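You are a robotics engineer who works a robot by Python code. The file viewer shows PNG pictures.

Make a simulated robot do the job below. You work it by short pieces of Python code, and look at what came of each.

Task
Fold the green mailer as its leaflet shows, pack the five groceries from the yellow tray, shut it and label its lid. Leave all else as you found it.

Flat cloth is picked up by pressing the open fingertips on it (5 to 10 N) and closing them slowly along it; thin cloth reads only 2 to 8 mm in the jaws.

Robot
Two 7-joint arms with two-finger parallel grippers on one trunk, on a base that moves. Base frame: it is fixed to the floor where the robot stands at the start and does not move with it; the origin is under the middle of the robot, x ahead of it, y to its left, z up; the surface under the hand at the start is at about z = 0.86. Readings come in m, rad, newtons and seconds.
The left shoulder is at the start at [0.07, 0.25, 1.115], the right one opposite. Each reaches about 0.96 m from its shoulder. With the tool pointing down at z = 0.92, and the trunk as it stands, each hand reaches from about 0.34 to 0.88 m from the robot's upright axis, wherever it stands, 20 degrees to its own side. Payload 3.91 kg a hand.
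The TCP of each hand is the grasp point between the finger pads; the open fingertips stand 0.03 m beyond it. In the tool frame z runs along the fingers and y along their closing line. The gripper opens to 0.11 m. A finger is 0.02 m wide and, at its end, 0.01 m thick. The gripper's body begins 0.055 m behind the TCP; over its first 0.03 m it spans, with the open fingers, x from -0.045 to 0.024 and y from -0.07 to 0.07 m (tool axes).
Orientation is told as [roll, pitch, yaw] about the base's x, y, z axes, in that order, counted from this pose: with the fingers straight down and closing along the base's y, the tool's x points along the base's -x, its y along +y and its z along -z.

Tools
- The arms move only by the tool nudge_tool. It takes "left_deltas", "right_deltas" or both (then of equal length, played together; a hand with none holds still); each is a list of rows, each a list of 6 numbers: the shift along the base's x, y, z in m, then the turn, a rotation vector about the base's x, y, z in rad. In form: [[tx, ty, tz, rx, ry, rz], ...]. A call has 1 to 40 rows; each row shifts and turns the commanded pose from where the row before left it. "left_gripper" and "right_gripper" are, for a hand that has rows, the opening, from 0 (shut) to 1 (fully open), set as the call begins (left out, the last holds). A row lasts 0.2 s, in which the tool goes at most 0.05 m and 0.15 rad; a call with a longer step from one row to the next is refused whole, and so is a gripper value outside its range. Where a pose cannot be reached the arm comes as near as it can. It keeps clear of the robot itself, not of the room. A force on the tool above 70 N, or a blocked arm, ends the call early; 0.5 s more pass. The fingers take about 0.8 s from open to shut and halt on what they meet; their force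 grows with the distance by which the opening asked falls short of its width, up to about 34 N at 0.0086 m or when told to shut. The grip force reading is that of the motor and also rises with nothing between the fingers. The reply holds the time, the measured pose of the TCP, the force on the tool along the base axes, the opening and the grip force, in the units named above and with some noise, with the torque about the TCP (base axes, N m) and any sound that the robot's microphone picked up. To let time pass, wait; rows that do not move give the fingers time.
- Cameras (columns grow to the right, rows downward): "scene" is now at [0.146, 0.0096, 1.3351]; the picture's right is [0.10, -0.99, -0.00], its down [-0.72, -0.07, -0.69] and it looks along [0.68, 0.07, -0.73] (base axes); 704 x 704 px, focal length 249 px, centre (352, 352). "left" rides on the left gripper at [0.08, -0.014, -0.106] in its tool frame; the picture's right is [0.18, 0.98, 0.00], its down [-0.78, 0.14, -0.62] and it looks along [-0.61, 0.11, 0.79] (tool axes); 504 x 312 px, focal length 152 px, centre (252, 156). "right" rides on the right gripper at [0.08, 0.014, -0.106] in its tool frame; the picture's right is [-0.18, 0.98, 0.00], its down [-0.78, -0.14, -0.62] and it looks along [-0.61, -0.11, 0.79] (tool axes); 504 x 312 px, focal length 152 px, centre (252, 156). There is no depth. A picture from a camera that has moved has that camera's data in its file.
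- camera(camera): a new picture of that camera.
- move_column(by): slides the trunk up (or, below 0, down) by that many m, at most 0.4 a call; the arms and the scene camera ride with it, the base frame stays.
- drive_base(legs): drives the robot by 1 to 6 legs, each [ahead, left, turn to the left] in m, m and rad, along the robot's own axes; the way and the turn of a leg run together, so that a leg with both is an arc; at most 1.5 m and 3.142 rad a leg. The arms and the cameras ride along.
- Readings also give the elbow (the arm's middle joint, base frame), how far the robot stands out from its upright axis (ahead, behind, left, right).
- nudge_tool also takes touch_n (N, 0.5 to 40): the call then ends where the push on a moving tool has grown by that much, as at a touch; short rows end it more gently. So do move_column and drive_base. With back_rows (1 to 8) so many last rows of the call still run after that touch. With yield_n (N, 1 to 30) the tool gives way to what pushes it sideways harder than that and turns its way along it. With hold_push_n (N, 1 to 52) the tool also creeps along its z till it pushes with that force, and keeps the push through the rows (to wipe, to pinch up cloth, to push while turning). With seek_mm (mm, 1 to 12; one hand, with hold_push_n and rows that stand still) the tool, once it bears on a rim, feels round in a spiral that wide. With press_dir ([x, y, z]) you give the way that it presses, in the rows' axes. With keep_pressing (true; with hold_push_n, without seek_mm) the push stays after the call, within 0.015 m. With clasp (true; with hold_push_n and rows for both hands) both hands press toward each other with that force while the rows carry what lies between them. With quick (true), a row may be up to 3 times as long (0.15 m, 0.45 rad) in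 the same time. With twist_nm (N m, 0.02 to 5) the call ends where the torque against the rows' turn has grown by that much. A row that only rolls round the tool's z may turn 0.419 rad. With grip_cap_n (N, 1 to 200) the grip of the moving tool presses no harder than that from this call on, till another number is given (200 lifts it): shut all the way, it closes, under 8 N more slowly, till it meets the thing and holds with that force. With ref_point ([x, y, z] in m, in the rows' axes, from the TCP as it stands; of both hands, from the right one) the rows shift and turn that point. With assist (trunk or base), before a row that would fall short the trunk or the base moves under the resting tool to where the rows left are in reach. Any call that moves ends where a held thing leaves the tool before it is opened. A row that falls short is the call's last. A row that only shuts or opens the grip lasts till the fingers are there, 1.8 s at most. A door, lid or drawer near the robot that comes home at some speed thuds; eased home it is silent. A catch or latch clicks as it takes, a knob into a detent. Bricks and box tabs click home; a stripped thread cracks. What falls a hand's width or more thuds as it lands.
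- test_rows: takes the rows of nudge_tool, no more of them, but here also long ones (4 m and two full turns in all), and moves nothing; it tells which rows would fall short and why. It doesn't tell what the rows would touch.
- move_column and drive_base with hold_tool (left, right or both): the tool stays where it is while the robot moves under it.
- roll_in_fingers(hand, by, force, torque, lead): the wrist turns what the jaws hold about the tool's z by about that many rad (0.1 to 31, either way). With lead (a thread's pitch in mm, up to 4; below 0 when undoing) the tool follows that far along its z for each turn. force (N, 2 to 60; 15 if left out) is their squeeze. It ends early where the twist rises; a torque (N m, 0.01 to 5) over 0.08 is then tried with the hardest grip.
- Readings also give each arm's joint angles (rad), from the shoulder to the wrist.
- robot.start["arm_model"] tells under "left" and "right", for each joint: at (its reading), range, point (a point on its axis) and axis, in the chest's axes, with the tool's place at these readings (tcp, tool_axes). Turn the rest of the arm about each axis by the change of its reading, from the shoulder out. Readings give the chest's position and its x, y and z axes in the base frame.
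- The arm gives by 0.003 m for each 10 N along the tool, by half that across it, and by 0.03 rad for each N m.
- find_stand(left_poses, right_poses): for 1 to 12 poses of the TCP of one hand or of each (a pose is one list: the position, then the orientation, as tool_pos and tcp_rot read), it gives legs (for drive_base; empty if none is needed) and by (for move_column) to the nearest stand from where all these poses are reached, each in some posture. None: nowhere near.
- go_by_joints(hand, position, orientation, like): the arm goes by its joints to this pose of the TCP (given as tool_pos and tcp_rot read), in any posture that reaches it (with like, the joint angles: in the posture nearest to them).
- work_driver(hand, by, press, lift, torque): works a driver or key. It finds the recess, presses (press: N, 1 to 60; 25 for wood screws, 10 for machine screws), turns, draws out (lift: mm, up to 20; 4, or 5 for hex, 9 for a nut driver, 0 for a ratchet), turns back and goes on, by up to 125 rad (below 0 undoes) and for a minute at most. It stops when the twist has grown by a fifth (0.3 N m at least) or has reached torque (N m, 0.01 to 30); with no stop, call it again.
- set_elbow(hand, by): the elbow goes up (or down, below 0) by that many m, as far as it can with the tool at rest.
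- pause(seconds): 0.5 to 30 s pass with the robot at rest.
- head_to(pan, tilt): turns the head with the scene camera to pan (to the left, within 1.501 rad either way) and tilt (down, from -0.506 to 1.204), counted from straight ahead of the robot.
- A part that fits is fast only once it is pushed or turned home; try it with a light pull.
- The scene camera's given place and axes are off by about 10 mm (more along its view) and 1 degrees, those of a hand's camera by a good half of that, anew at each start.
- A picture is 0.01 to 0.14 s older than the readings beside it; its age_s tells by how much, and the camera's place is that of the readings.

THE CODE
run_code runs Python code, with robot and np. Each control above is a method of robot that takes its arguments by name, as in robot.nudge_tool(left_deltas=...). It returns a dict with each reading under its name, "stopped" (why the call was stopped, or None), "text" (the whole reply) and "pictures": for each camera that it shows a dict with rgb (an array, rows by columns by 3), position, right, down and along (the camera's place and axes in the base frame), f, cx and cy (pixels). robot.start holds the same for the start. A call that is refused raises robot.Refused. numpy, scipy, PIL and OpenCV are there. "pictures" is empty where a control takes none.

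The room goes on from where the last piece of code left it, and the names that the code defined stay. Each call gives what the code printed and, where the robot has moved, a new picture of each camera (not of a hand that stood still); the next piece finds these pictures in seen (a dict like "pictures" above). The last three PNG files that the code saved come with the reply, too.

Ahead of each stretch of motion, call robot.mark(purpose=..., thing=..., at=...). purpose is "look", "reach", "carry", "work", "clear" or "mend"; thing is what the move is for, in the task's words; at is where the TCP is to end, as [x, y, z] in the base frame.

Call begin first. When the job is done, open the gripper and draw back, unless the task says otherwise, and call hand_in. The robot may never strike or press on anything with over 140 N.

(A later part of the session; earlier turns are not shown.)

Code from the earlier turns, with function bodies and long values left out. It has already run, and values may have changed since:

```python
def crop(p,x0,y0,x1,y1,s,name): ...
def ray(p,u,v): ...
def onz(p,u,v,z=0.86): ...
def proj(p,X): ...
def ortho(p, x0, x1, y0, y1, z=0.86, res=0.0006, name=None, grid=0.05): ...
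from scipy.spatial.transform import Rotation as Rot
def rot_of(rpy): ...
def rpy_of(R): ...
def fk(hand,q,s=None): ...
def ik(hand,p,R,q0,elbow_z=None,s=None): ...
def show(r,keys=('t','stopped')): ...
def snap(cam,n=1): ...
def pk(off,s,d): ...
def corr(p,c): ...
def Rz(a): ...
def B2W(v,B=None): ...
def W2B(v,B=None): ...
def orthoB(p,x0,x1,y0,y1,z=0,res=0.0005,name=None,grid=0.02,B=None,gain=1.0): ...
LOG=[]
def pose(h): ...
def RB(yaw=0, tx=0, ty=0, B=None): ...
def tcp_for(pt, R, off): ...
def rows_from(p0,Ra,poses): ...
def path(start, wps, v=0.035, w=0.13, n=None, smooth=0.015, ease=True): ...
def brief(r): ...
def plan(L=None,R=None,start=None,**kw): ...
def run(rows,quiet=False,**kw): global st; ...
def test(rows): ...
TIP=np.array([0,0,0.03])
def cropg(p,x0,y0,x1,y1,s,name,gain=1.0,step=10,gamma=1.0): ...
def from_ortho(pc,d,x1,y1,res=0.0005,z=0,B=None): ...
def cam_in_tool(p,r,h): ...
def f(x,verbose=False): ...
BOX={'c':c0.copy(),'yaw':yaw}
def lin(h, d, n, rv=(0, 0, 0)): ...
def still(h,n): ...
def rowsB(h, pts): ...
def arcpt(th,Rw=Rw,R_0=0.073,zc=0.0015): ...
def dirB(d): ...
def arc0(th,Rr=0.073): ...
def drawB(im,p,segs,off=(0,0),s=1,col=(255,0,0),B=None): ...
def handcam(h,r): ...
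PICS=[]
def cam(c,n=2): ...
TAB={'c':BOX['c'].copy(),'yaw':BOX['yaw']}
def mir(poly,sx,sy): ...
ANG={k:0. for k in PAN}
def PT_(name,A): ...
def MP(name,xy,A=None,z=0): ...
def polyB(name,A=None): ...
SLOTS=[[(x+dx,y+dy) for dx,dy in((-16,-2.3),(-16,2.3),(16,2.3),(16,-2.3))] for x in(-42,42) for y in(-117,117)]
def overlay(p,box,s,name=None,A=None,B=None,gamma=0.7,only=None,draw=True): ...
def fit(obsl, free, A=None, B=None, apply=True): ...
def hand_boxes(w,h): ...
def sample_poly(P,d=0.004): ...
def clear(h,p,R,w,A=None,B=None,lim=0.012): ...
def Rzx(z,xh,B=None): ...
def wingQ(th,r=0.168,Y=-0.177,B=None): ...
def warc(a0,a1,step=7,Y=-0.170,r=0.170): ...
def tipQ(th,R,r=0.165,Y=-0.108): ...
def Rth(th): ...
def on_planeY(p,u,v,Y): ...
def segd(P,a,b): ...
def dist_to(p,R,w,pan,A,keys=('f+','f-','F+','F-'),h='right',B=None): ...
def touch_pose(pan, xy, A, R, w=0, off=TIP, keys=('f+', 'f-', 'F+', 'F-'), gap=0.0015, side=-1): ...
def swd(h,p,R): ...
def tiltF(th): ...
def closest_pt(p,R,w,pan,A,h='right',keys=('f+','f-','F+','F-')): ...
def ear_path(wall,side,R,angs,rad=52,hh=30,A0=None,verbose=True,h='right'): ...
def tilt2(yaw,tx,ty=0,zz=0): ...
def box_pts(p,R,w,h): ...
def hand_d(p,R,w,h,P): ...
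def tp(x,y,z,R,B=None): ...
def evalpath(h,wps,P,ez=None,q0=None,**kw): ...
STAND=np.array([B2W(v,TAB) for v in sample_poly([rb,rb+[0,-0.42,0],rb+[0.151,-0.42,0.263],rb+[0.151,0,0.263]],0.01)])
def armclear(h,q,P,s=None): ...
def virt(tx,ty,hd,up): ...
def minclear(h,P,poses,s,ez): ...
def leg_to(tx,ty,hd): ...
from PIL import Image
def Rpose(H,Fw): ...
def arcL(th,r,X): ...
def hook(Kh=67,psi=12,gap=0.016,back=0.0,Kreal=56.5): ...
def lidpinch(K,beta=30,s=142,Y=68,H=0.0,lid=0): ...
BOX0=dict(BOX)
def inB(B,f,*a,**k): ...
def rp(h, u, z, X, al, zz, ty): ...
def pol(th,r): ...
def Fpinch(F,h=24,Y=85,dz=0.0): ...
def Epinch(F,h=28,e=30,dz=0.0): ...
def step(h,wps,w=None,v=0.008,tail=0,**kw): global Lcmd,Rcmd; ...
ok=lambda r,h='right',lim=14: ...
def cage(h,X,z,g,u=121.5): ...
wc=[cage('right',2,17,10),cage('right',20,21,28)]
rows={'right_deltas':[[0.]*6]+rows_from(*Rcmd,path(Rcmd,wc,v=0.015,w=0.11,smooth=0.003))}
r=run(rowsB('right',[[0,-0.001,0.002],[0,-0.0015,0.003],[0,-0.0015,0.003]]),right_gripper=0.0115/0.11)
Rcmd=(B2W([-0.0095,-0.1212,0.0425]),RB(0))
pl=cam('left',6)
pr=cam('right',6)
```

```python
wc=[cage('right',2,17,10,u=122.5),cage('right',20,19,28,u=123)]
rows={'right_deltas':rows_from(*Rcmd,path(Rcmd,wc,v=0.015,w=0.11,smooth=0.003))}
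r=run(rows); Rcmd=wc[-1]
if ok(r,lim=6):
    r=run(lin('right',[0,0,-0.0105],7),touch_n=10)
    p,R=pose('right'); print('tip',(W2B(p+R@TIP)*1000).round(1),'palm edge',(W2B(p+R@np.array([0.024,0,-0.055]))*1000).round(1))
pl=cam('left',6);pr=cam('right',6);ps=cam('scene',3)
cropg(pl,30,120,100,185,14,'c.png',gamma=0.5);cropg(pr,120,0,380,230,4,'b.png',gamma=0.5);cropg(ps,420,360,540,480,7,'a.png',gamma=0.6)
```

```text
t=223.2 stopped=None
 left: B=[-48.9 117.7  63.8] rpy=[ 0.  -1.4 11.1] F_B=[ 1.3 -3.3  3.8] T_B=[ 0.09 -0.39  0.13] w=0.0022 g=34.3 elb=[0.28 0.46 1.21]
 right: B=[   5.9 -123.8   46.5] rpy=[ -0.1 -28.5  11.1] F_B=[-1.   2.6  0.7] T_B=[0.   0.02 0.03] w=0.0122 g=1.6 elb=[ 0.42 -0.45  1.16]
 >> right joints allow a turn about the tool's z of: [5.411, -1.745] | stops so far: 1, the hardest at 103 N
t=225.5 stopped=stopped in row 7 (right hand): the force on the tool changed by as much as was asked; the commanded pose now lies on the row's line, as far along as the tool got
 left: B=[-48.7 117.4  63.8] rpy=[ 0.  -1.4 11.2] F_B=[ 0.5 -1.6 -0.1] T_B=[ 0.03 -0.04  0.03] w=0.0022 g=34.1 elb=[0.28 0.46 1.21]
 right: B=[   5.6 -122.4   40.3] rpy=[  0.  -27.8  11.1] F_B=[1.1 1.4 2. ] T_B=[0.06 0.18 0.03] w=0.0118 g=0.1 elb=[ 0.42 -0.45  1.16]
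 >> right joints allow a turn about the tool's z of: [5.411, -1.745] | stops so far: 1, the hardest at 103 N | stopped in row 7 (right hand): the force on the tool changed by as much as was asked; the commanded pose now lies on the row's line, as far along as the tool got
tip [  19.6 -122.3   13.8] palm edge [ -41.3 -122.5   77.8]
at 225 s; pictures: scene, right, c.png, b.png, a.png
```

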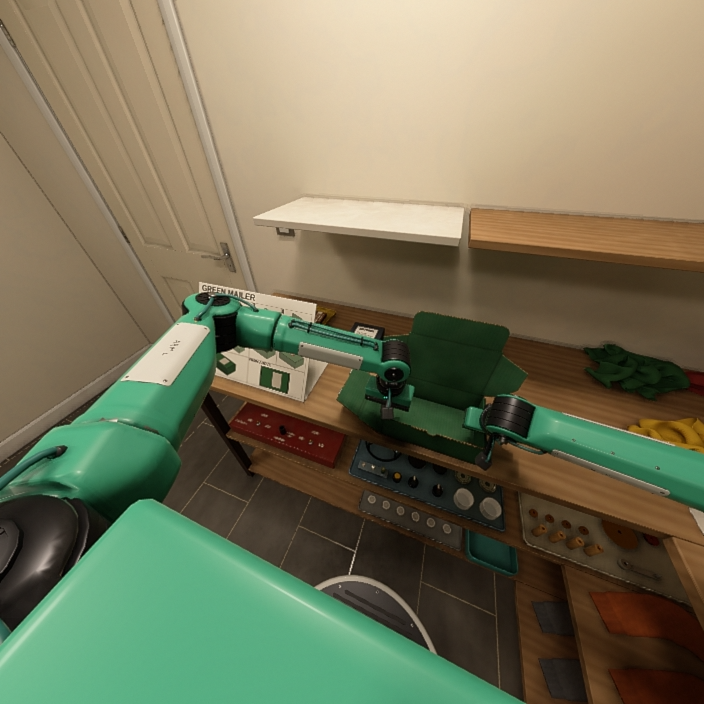

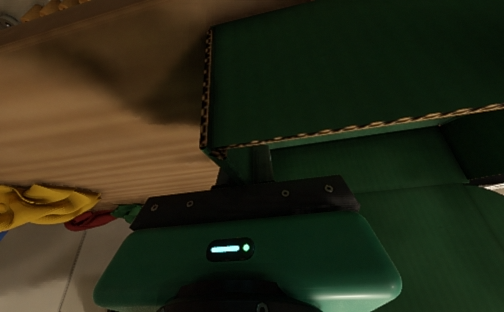

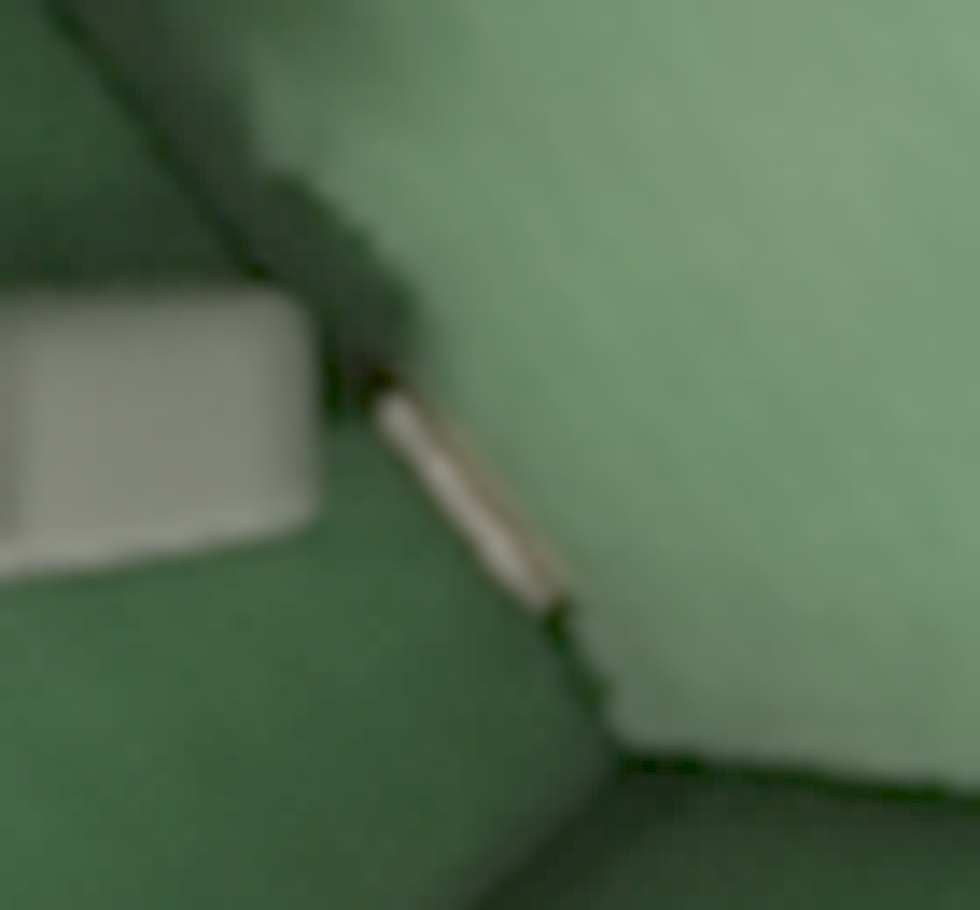

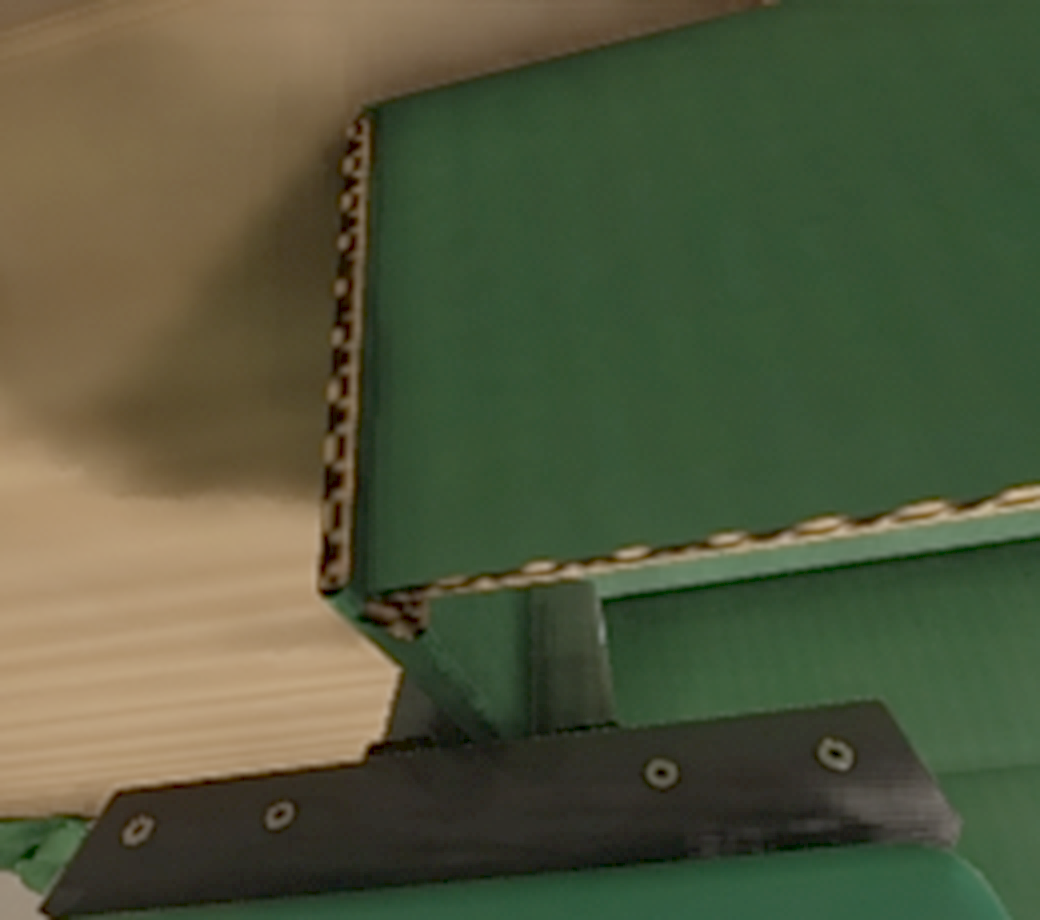

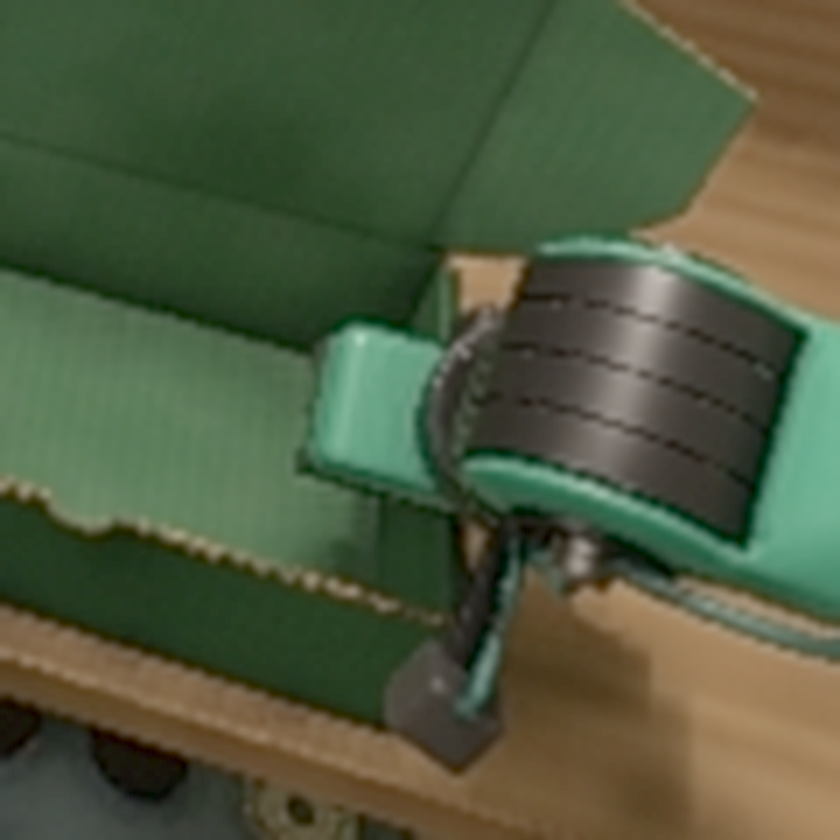

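```python
print(SLOTS)
for i,p in enumerate(PICS):
    if p['name']!='scene': print(i,p['name'],p['t'],(W2B(p['position'],TAB)*1000).round(),end=' | ')
```

```text
[[(-58, -119.3), (-58, -114.7), (-26, -114.7), (-26, -119.3)], [(-58, 114.7), (-58, 119.3), (-26, 119.3), (-26, 114.7)], [(26, -119.3), (26, -114.7), (58, -114.7), (58, -119.3)], [(26, 114.7), (26, 119.3), (58, 119.3), (58, 114.7)]]
2 right 31.8 [-115.  -31.  144.] | 4 right 34.4 [-182.  -43.  143.] | 5 left 34.4 [-294.   73.  145.] | 7 right 40.5 [ 128. -288.  159.] | 8 left 40.5 [-300.   44.  122.] | 10 right 45.4 [ 157. -234.  161.] | 11 left 45.4 [-237.   41.   57.] | 13 right 47.6 [  72. -232.  278.] | 15 right 49.8 [ 114. -287.  261.] | 17 right 55.8 [ -61. -203.  277.] | 19 right 57.7 [  49. -204.  289.] | 21 right 60.9 [ 101. -207.  261.] | 23 left 71.1 [-85. 329. 131.] | 25 right 74.0 [  49. -208.  285.] | 28 left 93.1 [-153.   53.  130.] | 29 left 104.7 [-153.   53.  130.] | 31 left 106.2 [-153.   53.  130.] | 32 right 106.2 [-353.  -58.  144.] | 34 right 121.2 [-353.  -58.  144.] | 36 right 128.3 [-232. -193.  142.] | 39 right 135.3 [-131. -200.  149.] | 41 left 138.9 [-146.   37.  129.] | 42 right 138.9 [-148. -235.  270.] | 44 right 144.5 [-150.   30.  161.] | 46 right 148.0 [-120.  -51.  163.] | 47 left 148.0 [-243.  189.  114.] | 51 left 168.4 [-87.  95. 139.] | 53 left 168.4 [-87.  95. 139.] | 54 right 168.4 [-120.  -54.  162.] | 56 left 172.2 [-208.  280.  105.] | 58 left 175.3 [-209.  256.  108.] | 60 left 178.8 [-192.  100.  209.] | 61 right 178.8 [-162.  -53.  161.] | 63 left 183.7 [161. 109. 353.] | 65 left 187.9 [145.  52. 324.] | 66 right 187.9 [-163.  -53.  161.] | 68 right 193.9 [-118. -300.  136.] | 70 right 196.1 [-115. -275.  134.] | 72 right 200.7 [-168. -176.  242.] | 73 left 200.7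 [ 49. 179. 346.] | 75 right 203.1 [-169. -176.  240.] | 76 left 203.1 [ 31. 180. 346.] | 78 right 205.2 [-176. -105.  223.] | 79 left 205.2 [ 31. 180. 346.] | 81 right 206.9 [-174.  -98.  222.] | 82 left 206.9 [ 31. 180. 346.] | 84 right 208.4 [-173.  -97.  222.] | 85 left 208.4 [ 28. 228. 378.] | 87 right 212.2 [-173.  -98.  222.] | 88 left 212.2 [-250.  157.  139.] | 90 right 215.5 [-173.  -98.  221.] | 91 left 215.5 [-208.  158.  161.] | 93 right 217.0 [-173.  -49.  197.] | 94 left 217.0 [-209.  158.  160.] | 96 right 218.7 [-172.  -48.  167.] | 97 left 218.7 [-207.  157.  160.] | 99 right 219.6 [-173.  -58.  157.] | 100 left 219.6 [-207.  157.  160.] | 102 right 220.9 [-173.  -61.  155.] | 103 left 220.9 [-207.  157.  162.] | 104 left 220.9 [-207.  157.  162.] | 105 right 220.9 [-173.  -61.  155.] | 106 left 221.6 [-207.  157.  160.] | 107 right 221.6 [-173.  -62.  155.] | 108 left 225.5 [-207.  155.  161.] | 109 right 225.5 [-201.  -62.  101.] |
at 225 s; pictures: none, as the robot has not moved
```

```python
ims=[]
for i in (104,106,108):
    ims.append(orthoB(PICS[i],0.005,0.095,-0.135,-0.100,z=0.0018,res=0.00012,grid=0.005,gain=1.8))
Image.fromarray(np.hstack(ims)).save('a.png')
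Bold=dict(c=B2W([-0.063,-0.0859,0],TAB),yaw=BOX0['yaw'])
ims=[orthoB(PICS[i],-0.07,0.07,-0.135,-0.100,z=0.0018,res=0.00016,grid=0.005,B=Bold,gain=1.3) for i in (54,66)]
ims+=[orthoB(PICS[i],-0.07,0.07,-0.135,-0.100,z=0.0018,res=0.00016,grid=0.005,gain=1.8) for i in (102,107)]
Image.fromarray(np.hstack(ims)).save('b.png')
cropg(PICS[109],195,125,245,170,20,'c.png',gamma=0.5)
```

```text
at 225 s; pictures: a.png, b.png, c.png
```

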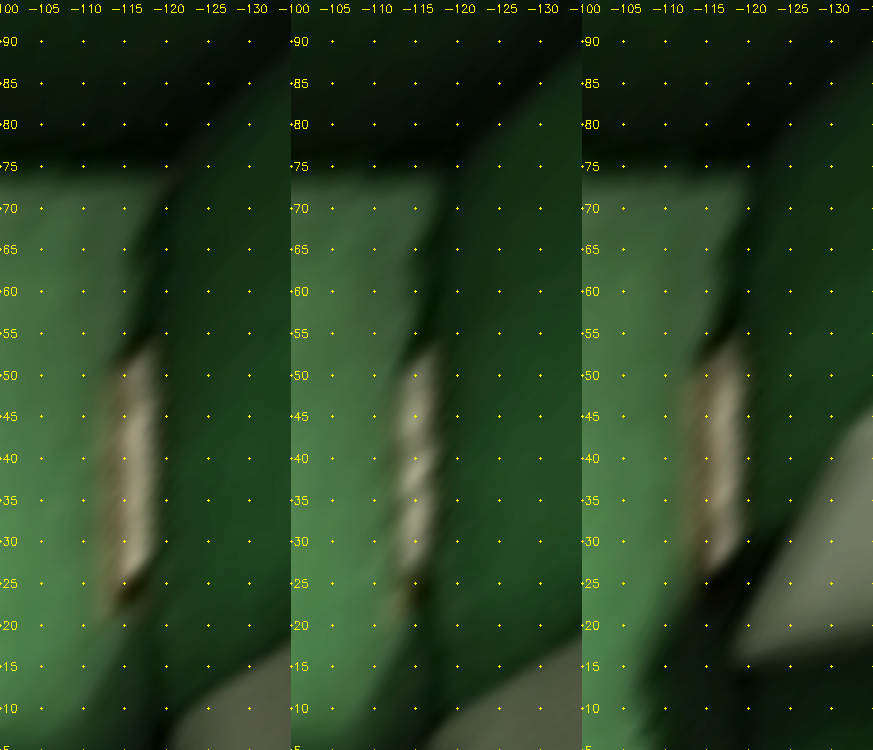

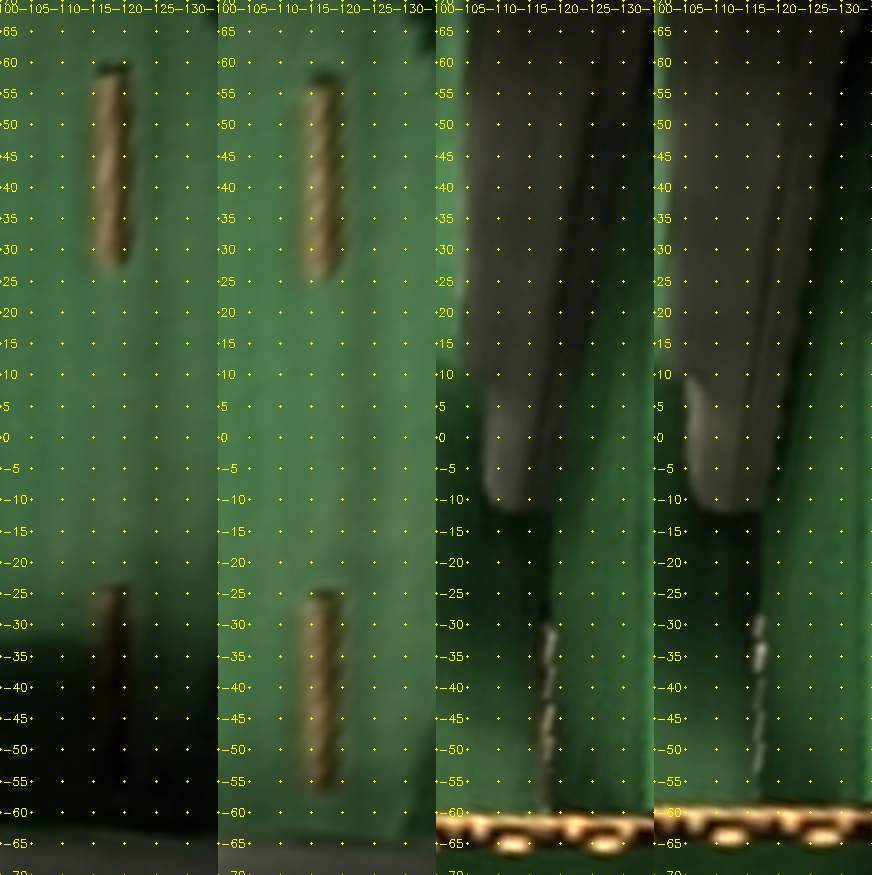

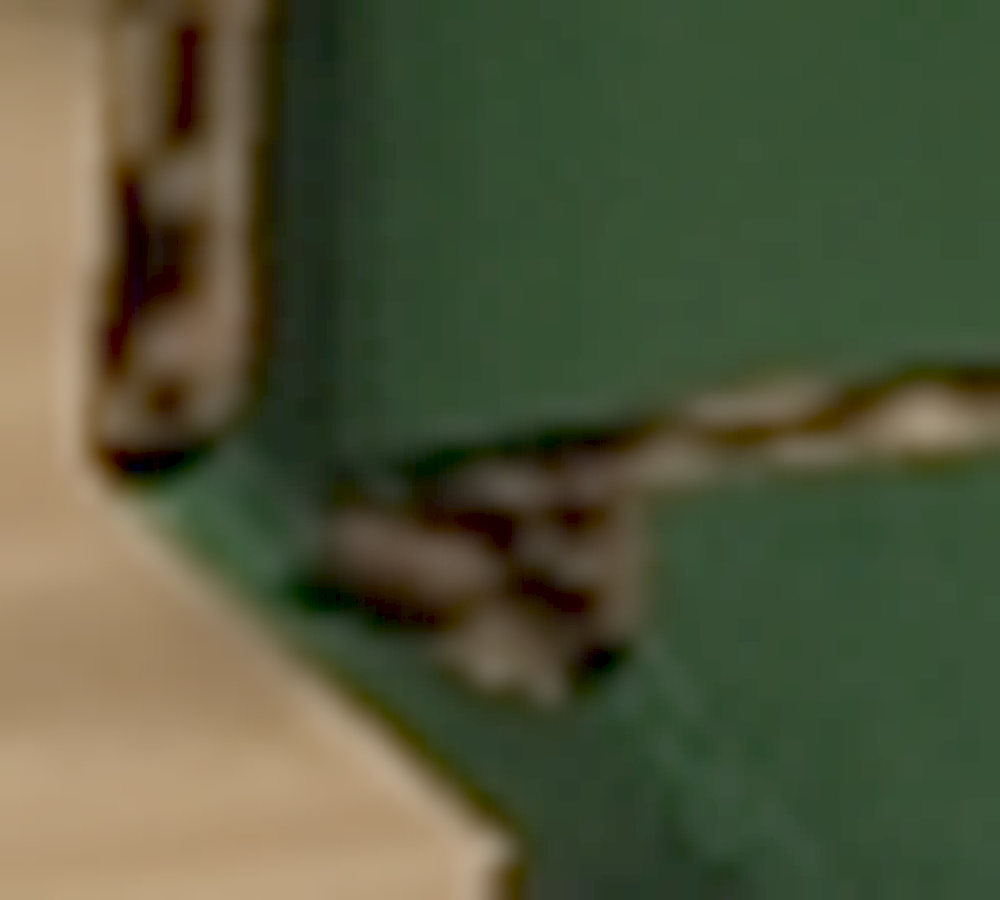

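```python
r=run(lin('right',[0,-0.0005,-0.013],10),touch_n=27)
p,R=pose('right'); print('tip',(W2B(p+R@TIP)*1000).round(1),'palm edge',(W2B(p+R@np.array([0.024,0,-0.055]))*1000).round(1)); print([k for k in r if 'sound' in k or 'hear' in k])
pl=cam('left',6);pr=cam('right',6)
cropg(pl,30,120,100,185,14,'a.png',gamma=0.5);cropg(pr,195,120,255,175,16,'c.png',gamma=0.5)
```

```text
t=227.7 stopped=None
 left: B=[-49.1 117.5  63.9] rpy=[ 0.  -1.4 11.2] F_B=[ 0.1 -1.7  0.8] T_B=[-0.   -0.06  0.05] w=0.0022 g=34.2 elb=[0.28 0.46 1.21]
 right: B=[   5.1 -122.3   37.4] rpy=[  0.2 -27.2  10.9] F_B=[ 0.5  1.7 22.3] T_B=[0.11 1.04 0.  ] w=0.0117 g=0.6 elb=[ 0.42 -0.45  1.16]
 >> right joints allow a turn about the tool's z of: [5.411, -1.745] | stops so far: 1, the hardest at 103 N
tip [  18.8 -122.2   10.8] palm edge [ -41.4 -122.5   75.4]
[]
at 228 s; pictures: scene, right, a.png, c.png
```

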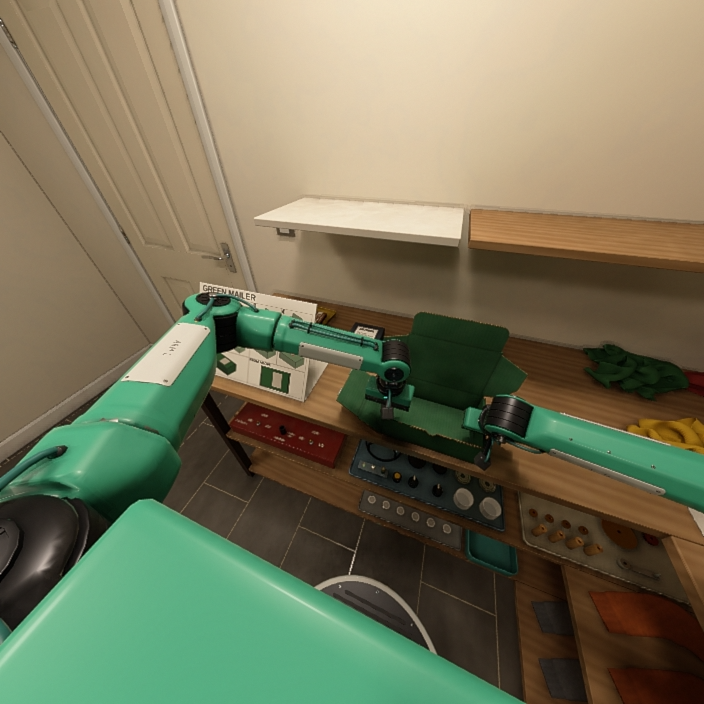

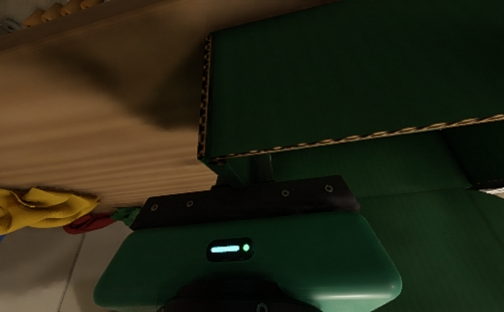

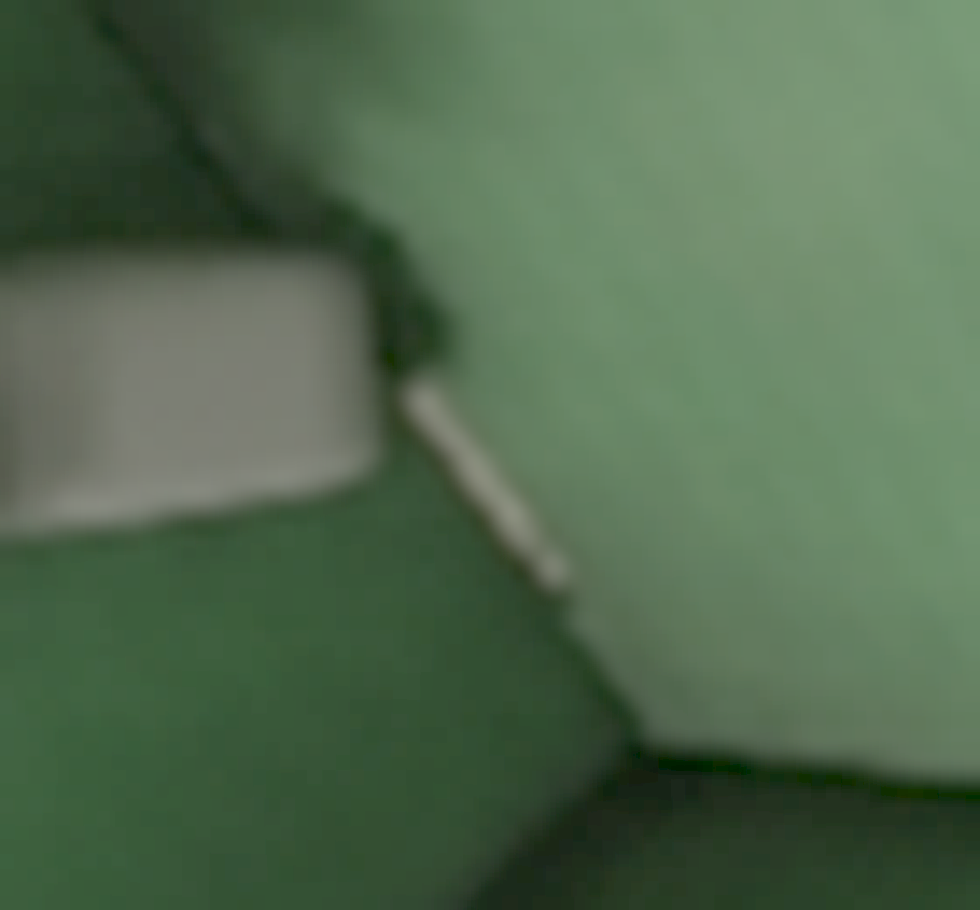

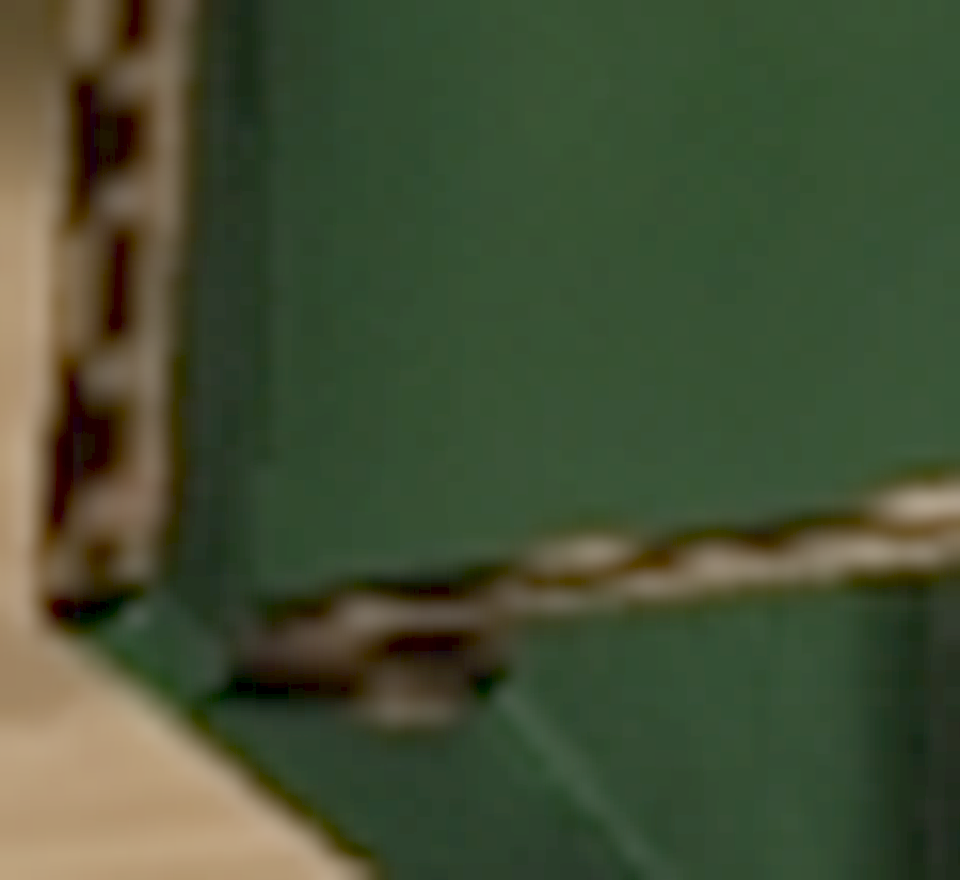

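```python
r=run(rowsB('right',[[0,-0.001,0],[0,-0.002,-0.001],[0,-0.003,-0.002],[0,-0.003,-0.003],[0,-0.003,-0.003]]))
p,R=pose('right'); print('tip',(W2B(p+R@TIP)*1000).round(1),'palm edge',(W2B(p+R@np.array([0.024,0,-0.055]))*1000).round(1)); print([k for k in r if 'sound' in k or 'hear' in k])
pl=cam('left',6);pr=cam('right',6)
cropg(pl,30,120,100,185,14,'a.png',gamma=0.5);cropg(pr,190,120,255,180,15,'c.png',gamma=0.5)
```

```text
t=229.0 stopped=None
 left: B=[-49.1 117.6  63.9] rpy=[-0.1 -1.4 11.2] F_B=[ 1.  -4.1  0. ] T_B=[ 0.03 -0.05  0.19] w=0.0022 g=33.3 elb=[0.28 0.46 1.21]
 right: B=[   6.1 -122.9   34.1] rpy=[ -0.1 -26.8  10.9] F_B=[ 1.6  4.5 27.7] T_B=[-0.03  1.29 -0.09] w=0.0117 g=0.9 elb=[ 0.42 -0.45  1.16]
 >> right joints allow a turn about the tool's z of: [5.411, -1.745] | stops so far: 1, the hardest at 103 N
tip [  19.6 -123.     7.4] palm edge [ -40.1 -122.8   72.4]
[]
at 229 s; pictures: scene, a.png, c.png
```

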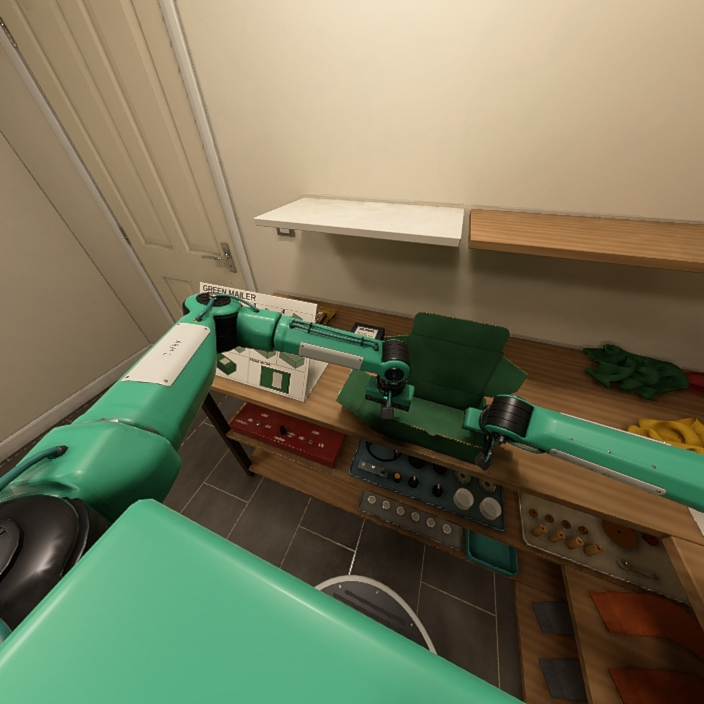

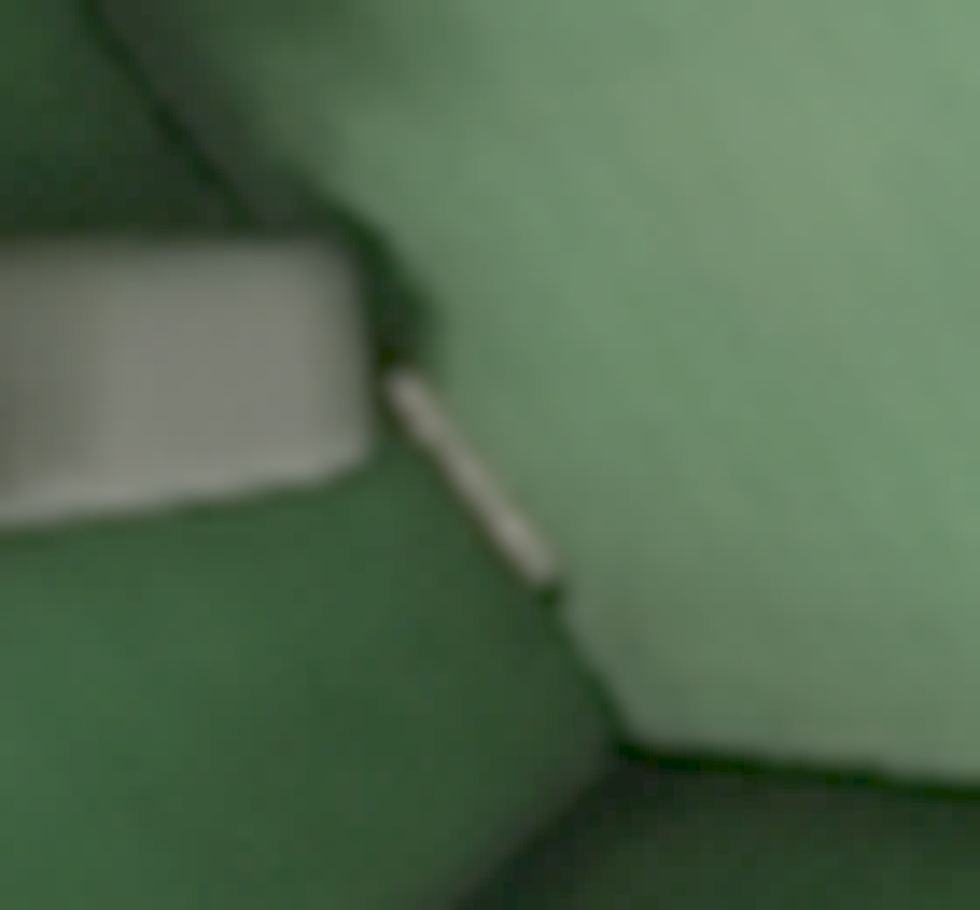

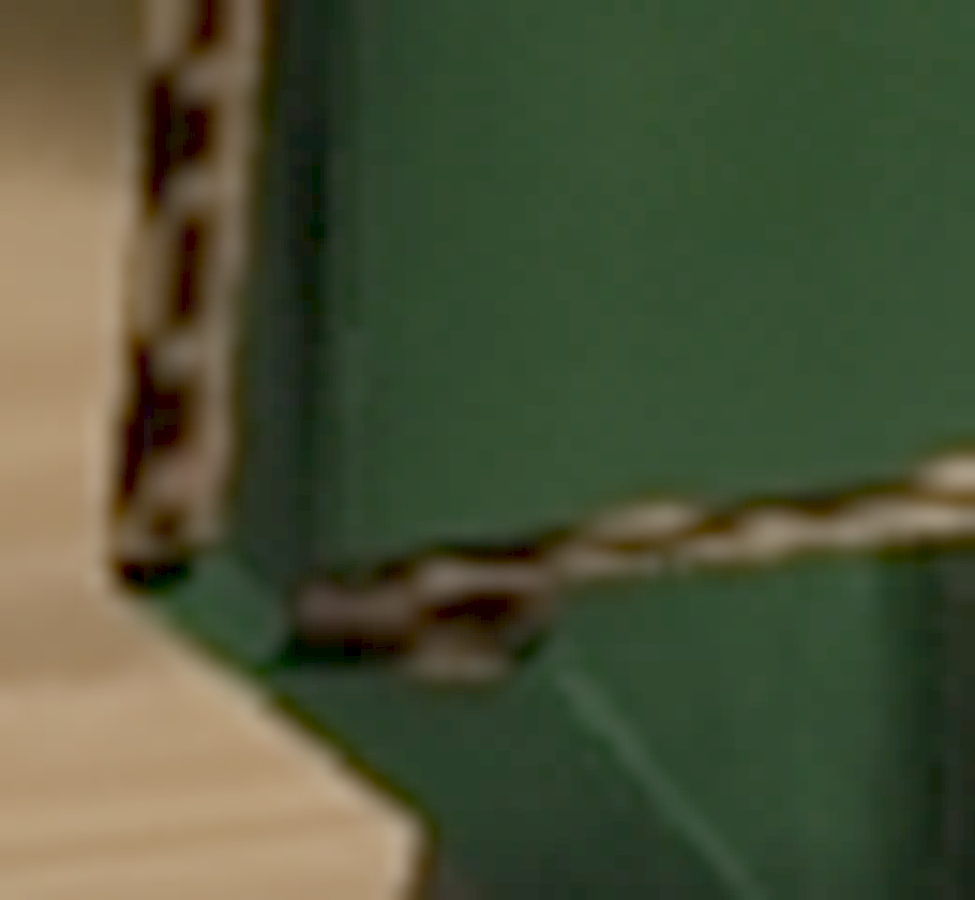

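```python
idx=[i for i,p in enumerate(PICS) if p['name']=='left' and p['t']>=220.8][1:]
print(idx,[PICS[i]['t'] for i in idx])
ims=[];prof=[]
for i in idx:
    ims.append(orthoB(PICS[i],0.005,0.095,-0.130,-0.105,z=0.0018,res=0.00012,grid=0.005,gain=1.8))
    im=orthoB(PICS[i],0.030,0.048,-0.126,-0.106,z=0.0018,res=0.0005,grid=0).astype(float).mean(0)
    print(PICS[i]['t'],'R',im[::2,0].round().astype(int),'\n      B',im[::2,2].round().astype(int))
Image.fromarray(np.hstack(ims)).save('a.png')
print(np.arange(106.25,126,1))
for x in LOG[-3:]: print(x['t'],x['chest position'],x['left_tool_pos'],x['right_tool_pos'])
```

```text
[104, 106, 108, 111, 113] [220.9, 221.6, 225.5, 227.7, 229.0]
220.9 R [41 40 39 38 39 44 49 52 59 73 82 72 48 26 15 14 15 15 15 16] 
      B [38 38 36 34 33 34 34 34 39 53 64 57 37 18 11 12 14 15 15 15]
221.6 R [41 40 39 39 39 38 43 57 74 76 59 35 19 15 15 16 16 17 17 18] 
      B [38 38 36 36 35 33 34 46 60 62 46 25 13 12 14 15 16 17 17 18]
225.5 R [40 39 38 37 37 41 46 49 50 58 72 74 58 34 17 12 12 12 13 14] 
      B [38 37 36 34 32 32 33 32 31 39 53 58 45 25 11  9 11 11 12 13]
227.7 R [38 37 36 36 41 52 65 67 53 32 16 12 13 16 20 24 29 33 37 40] 
      B [35 34 33 32 34 44 54 55 42 23 10  8 11 14 18 22 26 29 33 35]
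229.0 R [39 38 38 37 38 43 52 61 58 43 24 13 11 14 18 22 27 31 35 38] 
      B [37 36 35 34 33 36 43 50 47 33 17  8  8 12 16 20 24 28 31 34]
[106.25 107.25 108.25 109.25 110.25 111.25 112.25 113.25 114.25 115.25 116.25 117.25 118.25 119.25 120.25 121.25 122.25 123.25 124.25 125.25]
225.5 [-0.0446, -0.0511, 1.2544] [0.4631, 0.1496, 0.9257] [0.5617, -0.0756, 0.9022]
227.7 [-0.0469, -0.0512, 1.2555] [0.4627, 0.1496, 0.9258] [0.5612, -0.0756, 0.8993]
229.0 [-0.047, -0.0508, 1.2555] [0.4627, 0.1497, 0.9258] [0.5623, -0.076, 0.896]
at 229 s; pictures: a.png
```

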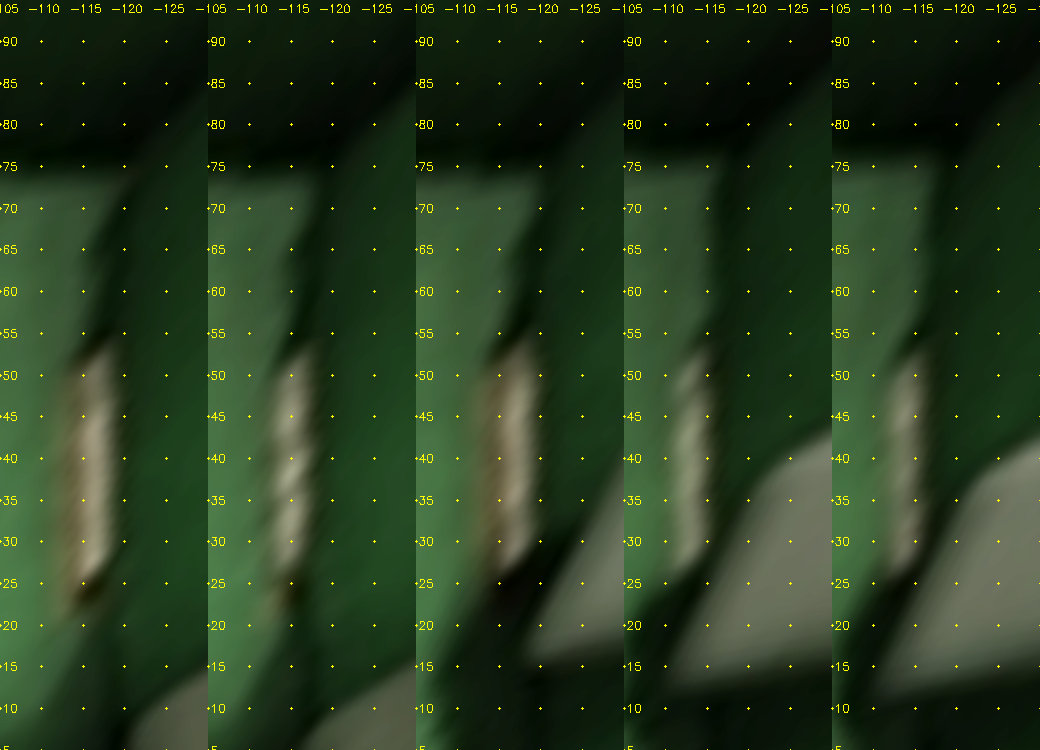

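```python
p,R=pose('right'); e=p+R@np.array([0.024,0,-0.055]); 
Q=Rot.from_rotvec(Rz(BOX['yaw'])@np.array([0,np.radians(-4.5),0])).as_matrix()
P=[]
for s in (0.25,0.5,0.75,1,1,1):
    Qs=Rot.from_rotvec(Rz(BOX['yaw'])@np.array([0,np.radians(-4.5*s),0])).as_matrix()
    P.append((e+Qs@(p-e)+np.array([0,0,-0.0055*s]),Qs@R))
r=run({'right_deltas':rows_from(p,R,P)})
p,R=pose('right'); print('tip',(W2B(p+R@TIP)*1000).round(1),'palm edge',(W2B(p+R@np.array([0.024,0,-0.055]))*1000).round(1)); print([k for k in r if 'sound' in k or 'hear' in k])
pl=cam('left',6);pr=cam('right',6)
cropg(pl,30,120,100,185,14,'a.png',gamma=0.5);cropg(pr,185,125,255,195,14,'c.png',gamma=0.5)
im=orthoB(pl,0.030,0.048,-0.126,-0.106,z=0.0018,res=0.0005,grid=0).astype(float).mean(0);print(im[::2,0].round().astype(int),'\n',im[::2,2].round().astype(int))
```

```text
t=230.3 stopped=None
 left: B=[-49.2 117.6  63.9] rpy=[ 0.1 -1.6 11.4] F_B=[ 1.3 -4.5  0.2] T_B=[ 0.02 -0.07  0.14] w=0.0022 g=34.0 elb=[0.28 0.46 1.21]
 right: B=[   8.3 -122.    38.3] rpy=[  0.3 -30.3  10.7] F_B=[-1.5  3.8 36.7] T_B=[-0.07  1.72 -0.1 ] w=0.0117 g=0.5 elb=[ 0.42 -0.45  1.15]
 >> right joints allow a turn about the tool's z of: [5.236, -1.92] | stops so far: 1, the hardest at 103 N
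tip [  23.4 -121.9   12.4] palm edge [ -40.1 -122.1   73.8]
[]
[39 38 38 37 41 50 62 66 55 35 18 11 11 12 15 18 22 26 31 37] 
 [37 36 35 33 35 42 52 55 44 26 12  8  9 11 13 16 19 23 27 32]
at 230 s; pictures: scene, right, a.png, c.png
```

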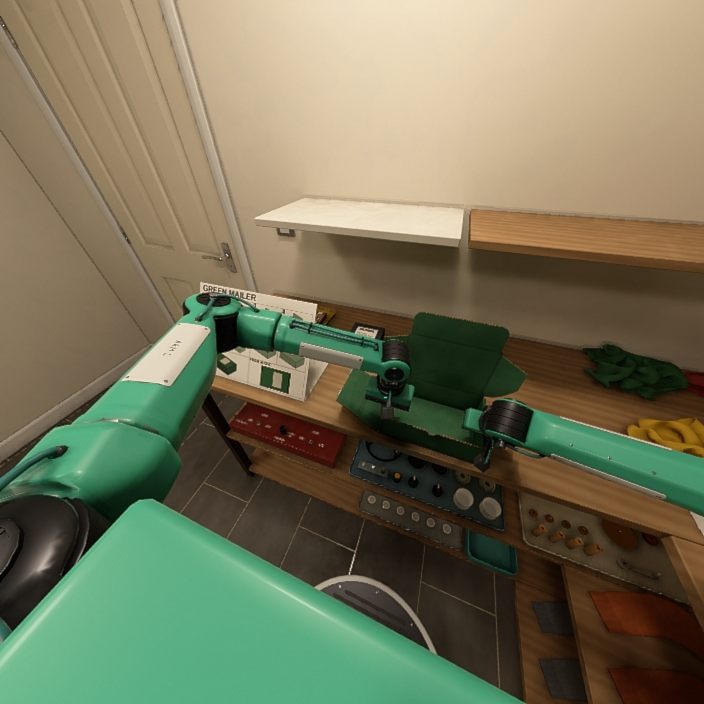

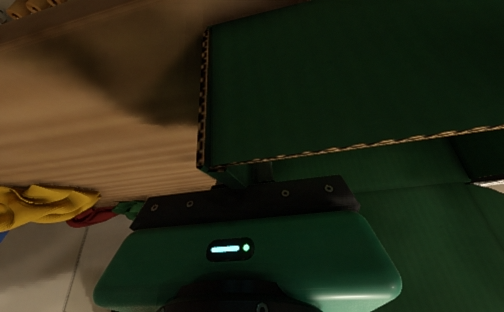

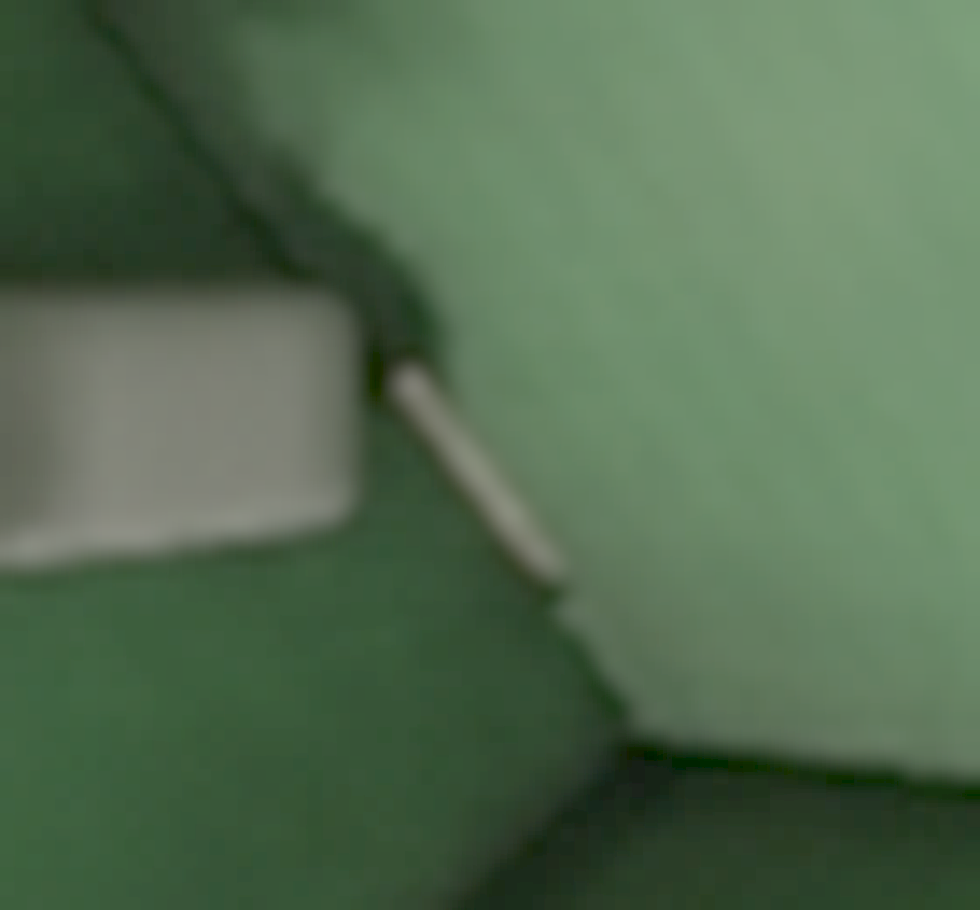

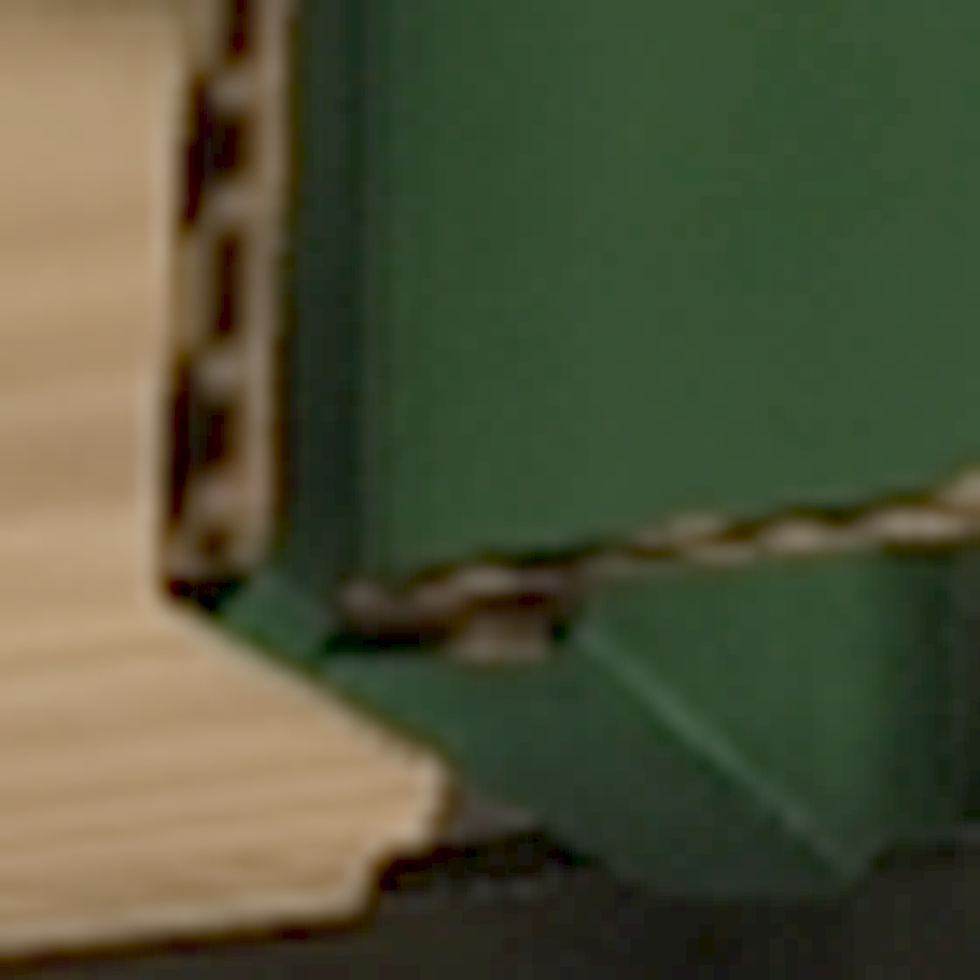

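```python
p,R=pose('right'); e=p+R@np.array([0.024,0,-0.055]); P=[]
for s,dz in ((0.2,0.003),(0.5,0.005),(0.8,0.005),(1,0.005),(1,0.005),(1,0.005)):
    Qs=Rot.from_rotvec(Rz(BOX['yaw'])@np.array([np.radians(-3*s),0,0])).as_matrix()
    P.append((e+Qs@(p-e)+np.array([0,0,dz]),Qs@R))
r=run({'right_deltas':rows_from(p,R,P)})
def chk():
    global pl,pr
    p,R=pose('right'); print('tip',(W2B(p+R@TIP)*1000).round(1),'palm edge',(W2B(p+R@np.array([0.024,0,-0.055]))*1000).round(1)); print([(k,r[k]) for k in r if 'sound' in k or 'hear' in k])
    pl=cam('left',6);pr=cam('right',6)
    cropg(pl,30,120,100,185,14,'a.png',gamma=0.5);cropg(pr,185,125,255,195,14,'c.png',gamma=0.5)
    im=orthoB(pl,0.030,0.048,-0.126,-0.106,z=0.0018,res=0.0005,grid=0).astype(float).mean(0);print(im[::2,0].round().astype(int),'\n',im[::2,2].round().astype(int))
chk()
```

```text
t=231.6 stopped=None
 left: B=[-48.9 117.6  63.9] rpy=[-0.1 -1.6 11.4] F_B=[ 0.8 -5.3  0. ] T_B=[ 0.05 -0.12  0.16] w=0.0022 g=33.7 elb=[0.28 0.46 1.21]
 right: B=[   9.2 -123.8   39.4] rpy=[ -2.6 -30.5  13. ] F_B=[-0.3  7.9 25.2] T_B=[0.42 1.34 0.08] w=0.0132 g=5.2 elb=[ 0.42 -0.45  1.16]
 >> right joints allow a turn about the tool's z of: [5.236, -1.92] | stops so far: 1, the hardest at 103 N
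tip [  24.4 -124.6   13.6] palm edge [ -39.4 -123.1   74.6]
[]
[40 39 38 38 41 51 63 66 53 32 16 10 10 11 13 16 20 24 28 34] 
 [37 36 34 33 35 42 52 54 42 24 10  7  8 10 12 15 17 21 24 29]
at 232 s; pictures: scene, a.png, c.png
```

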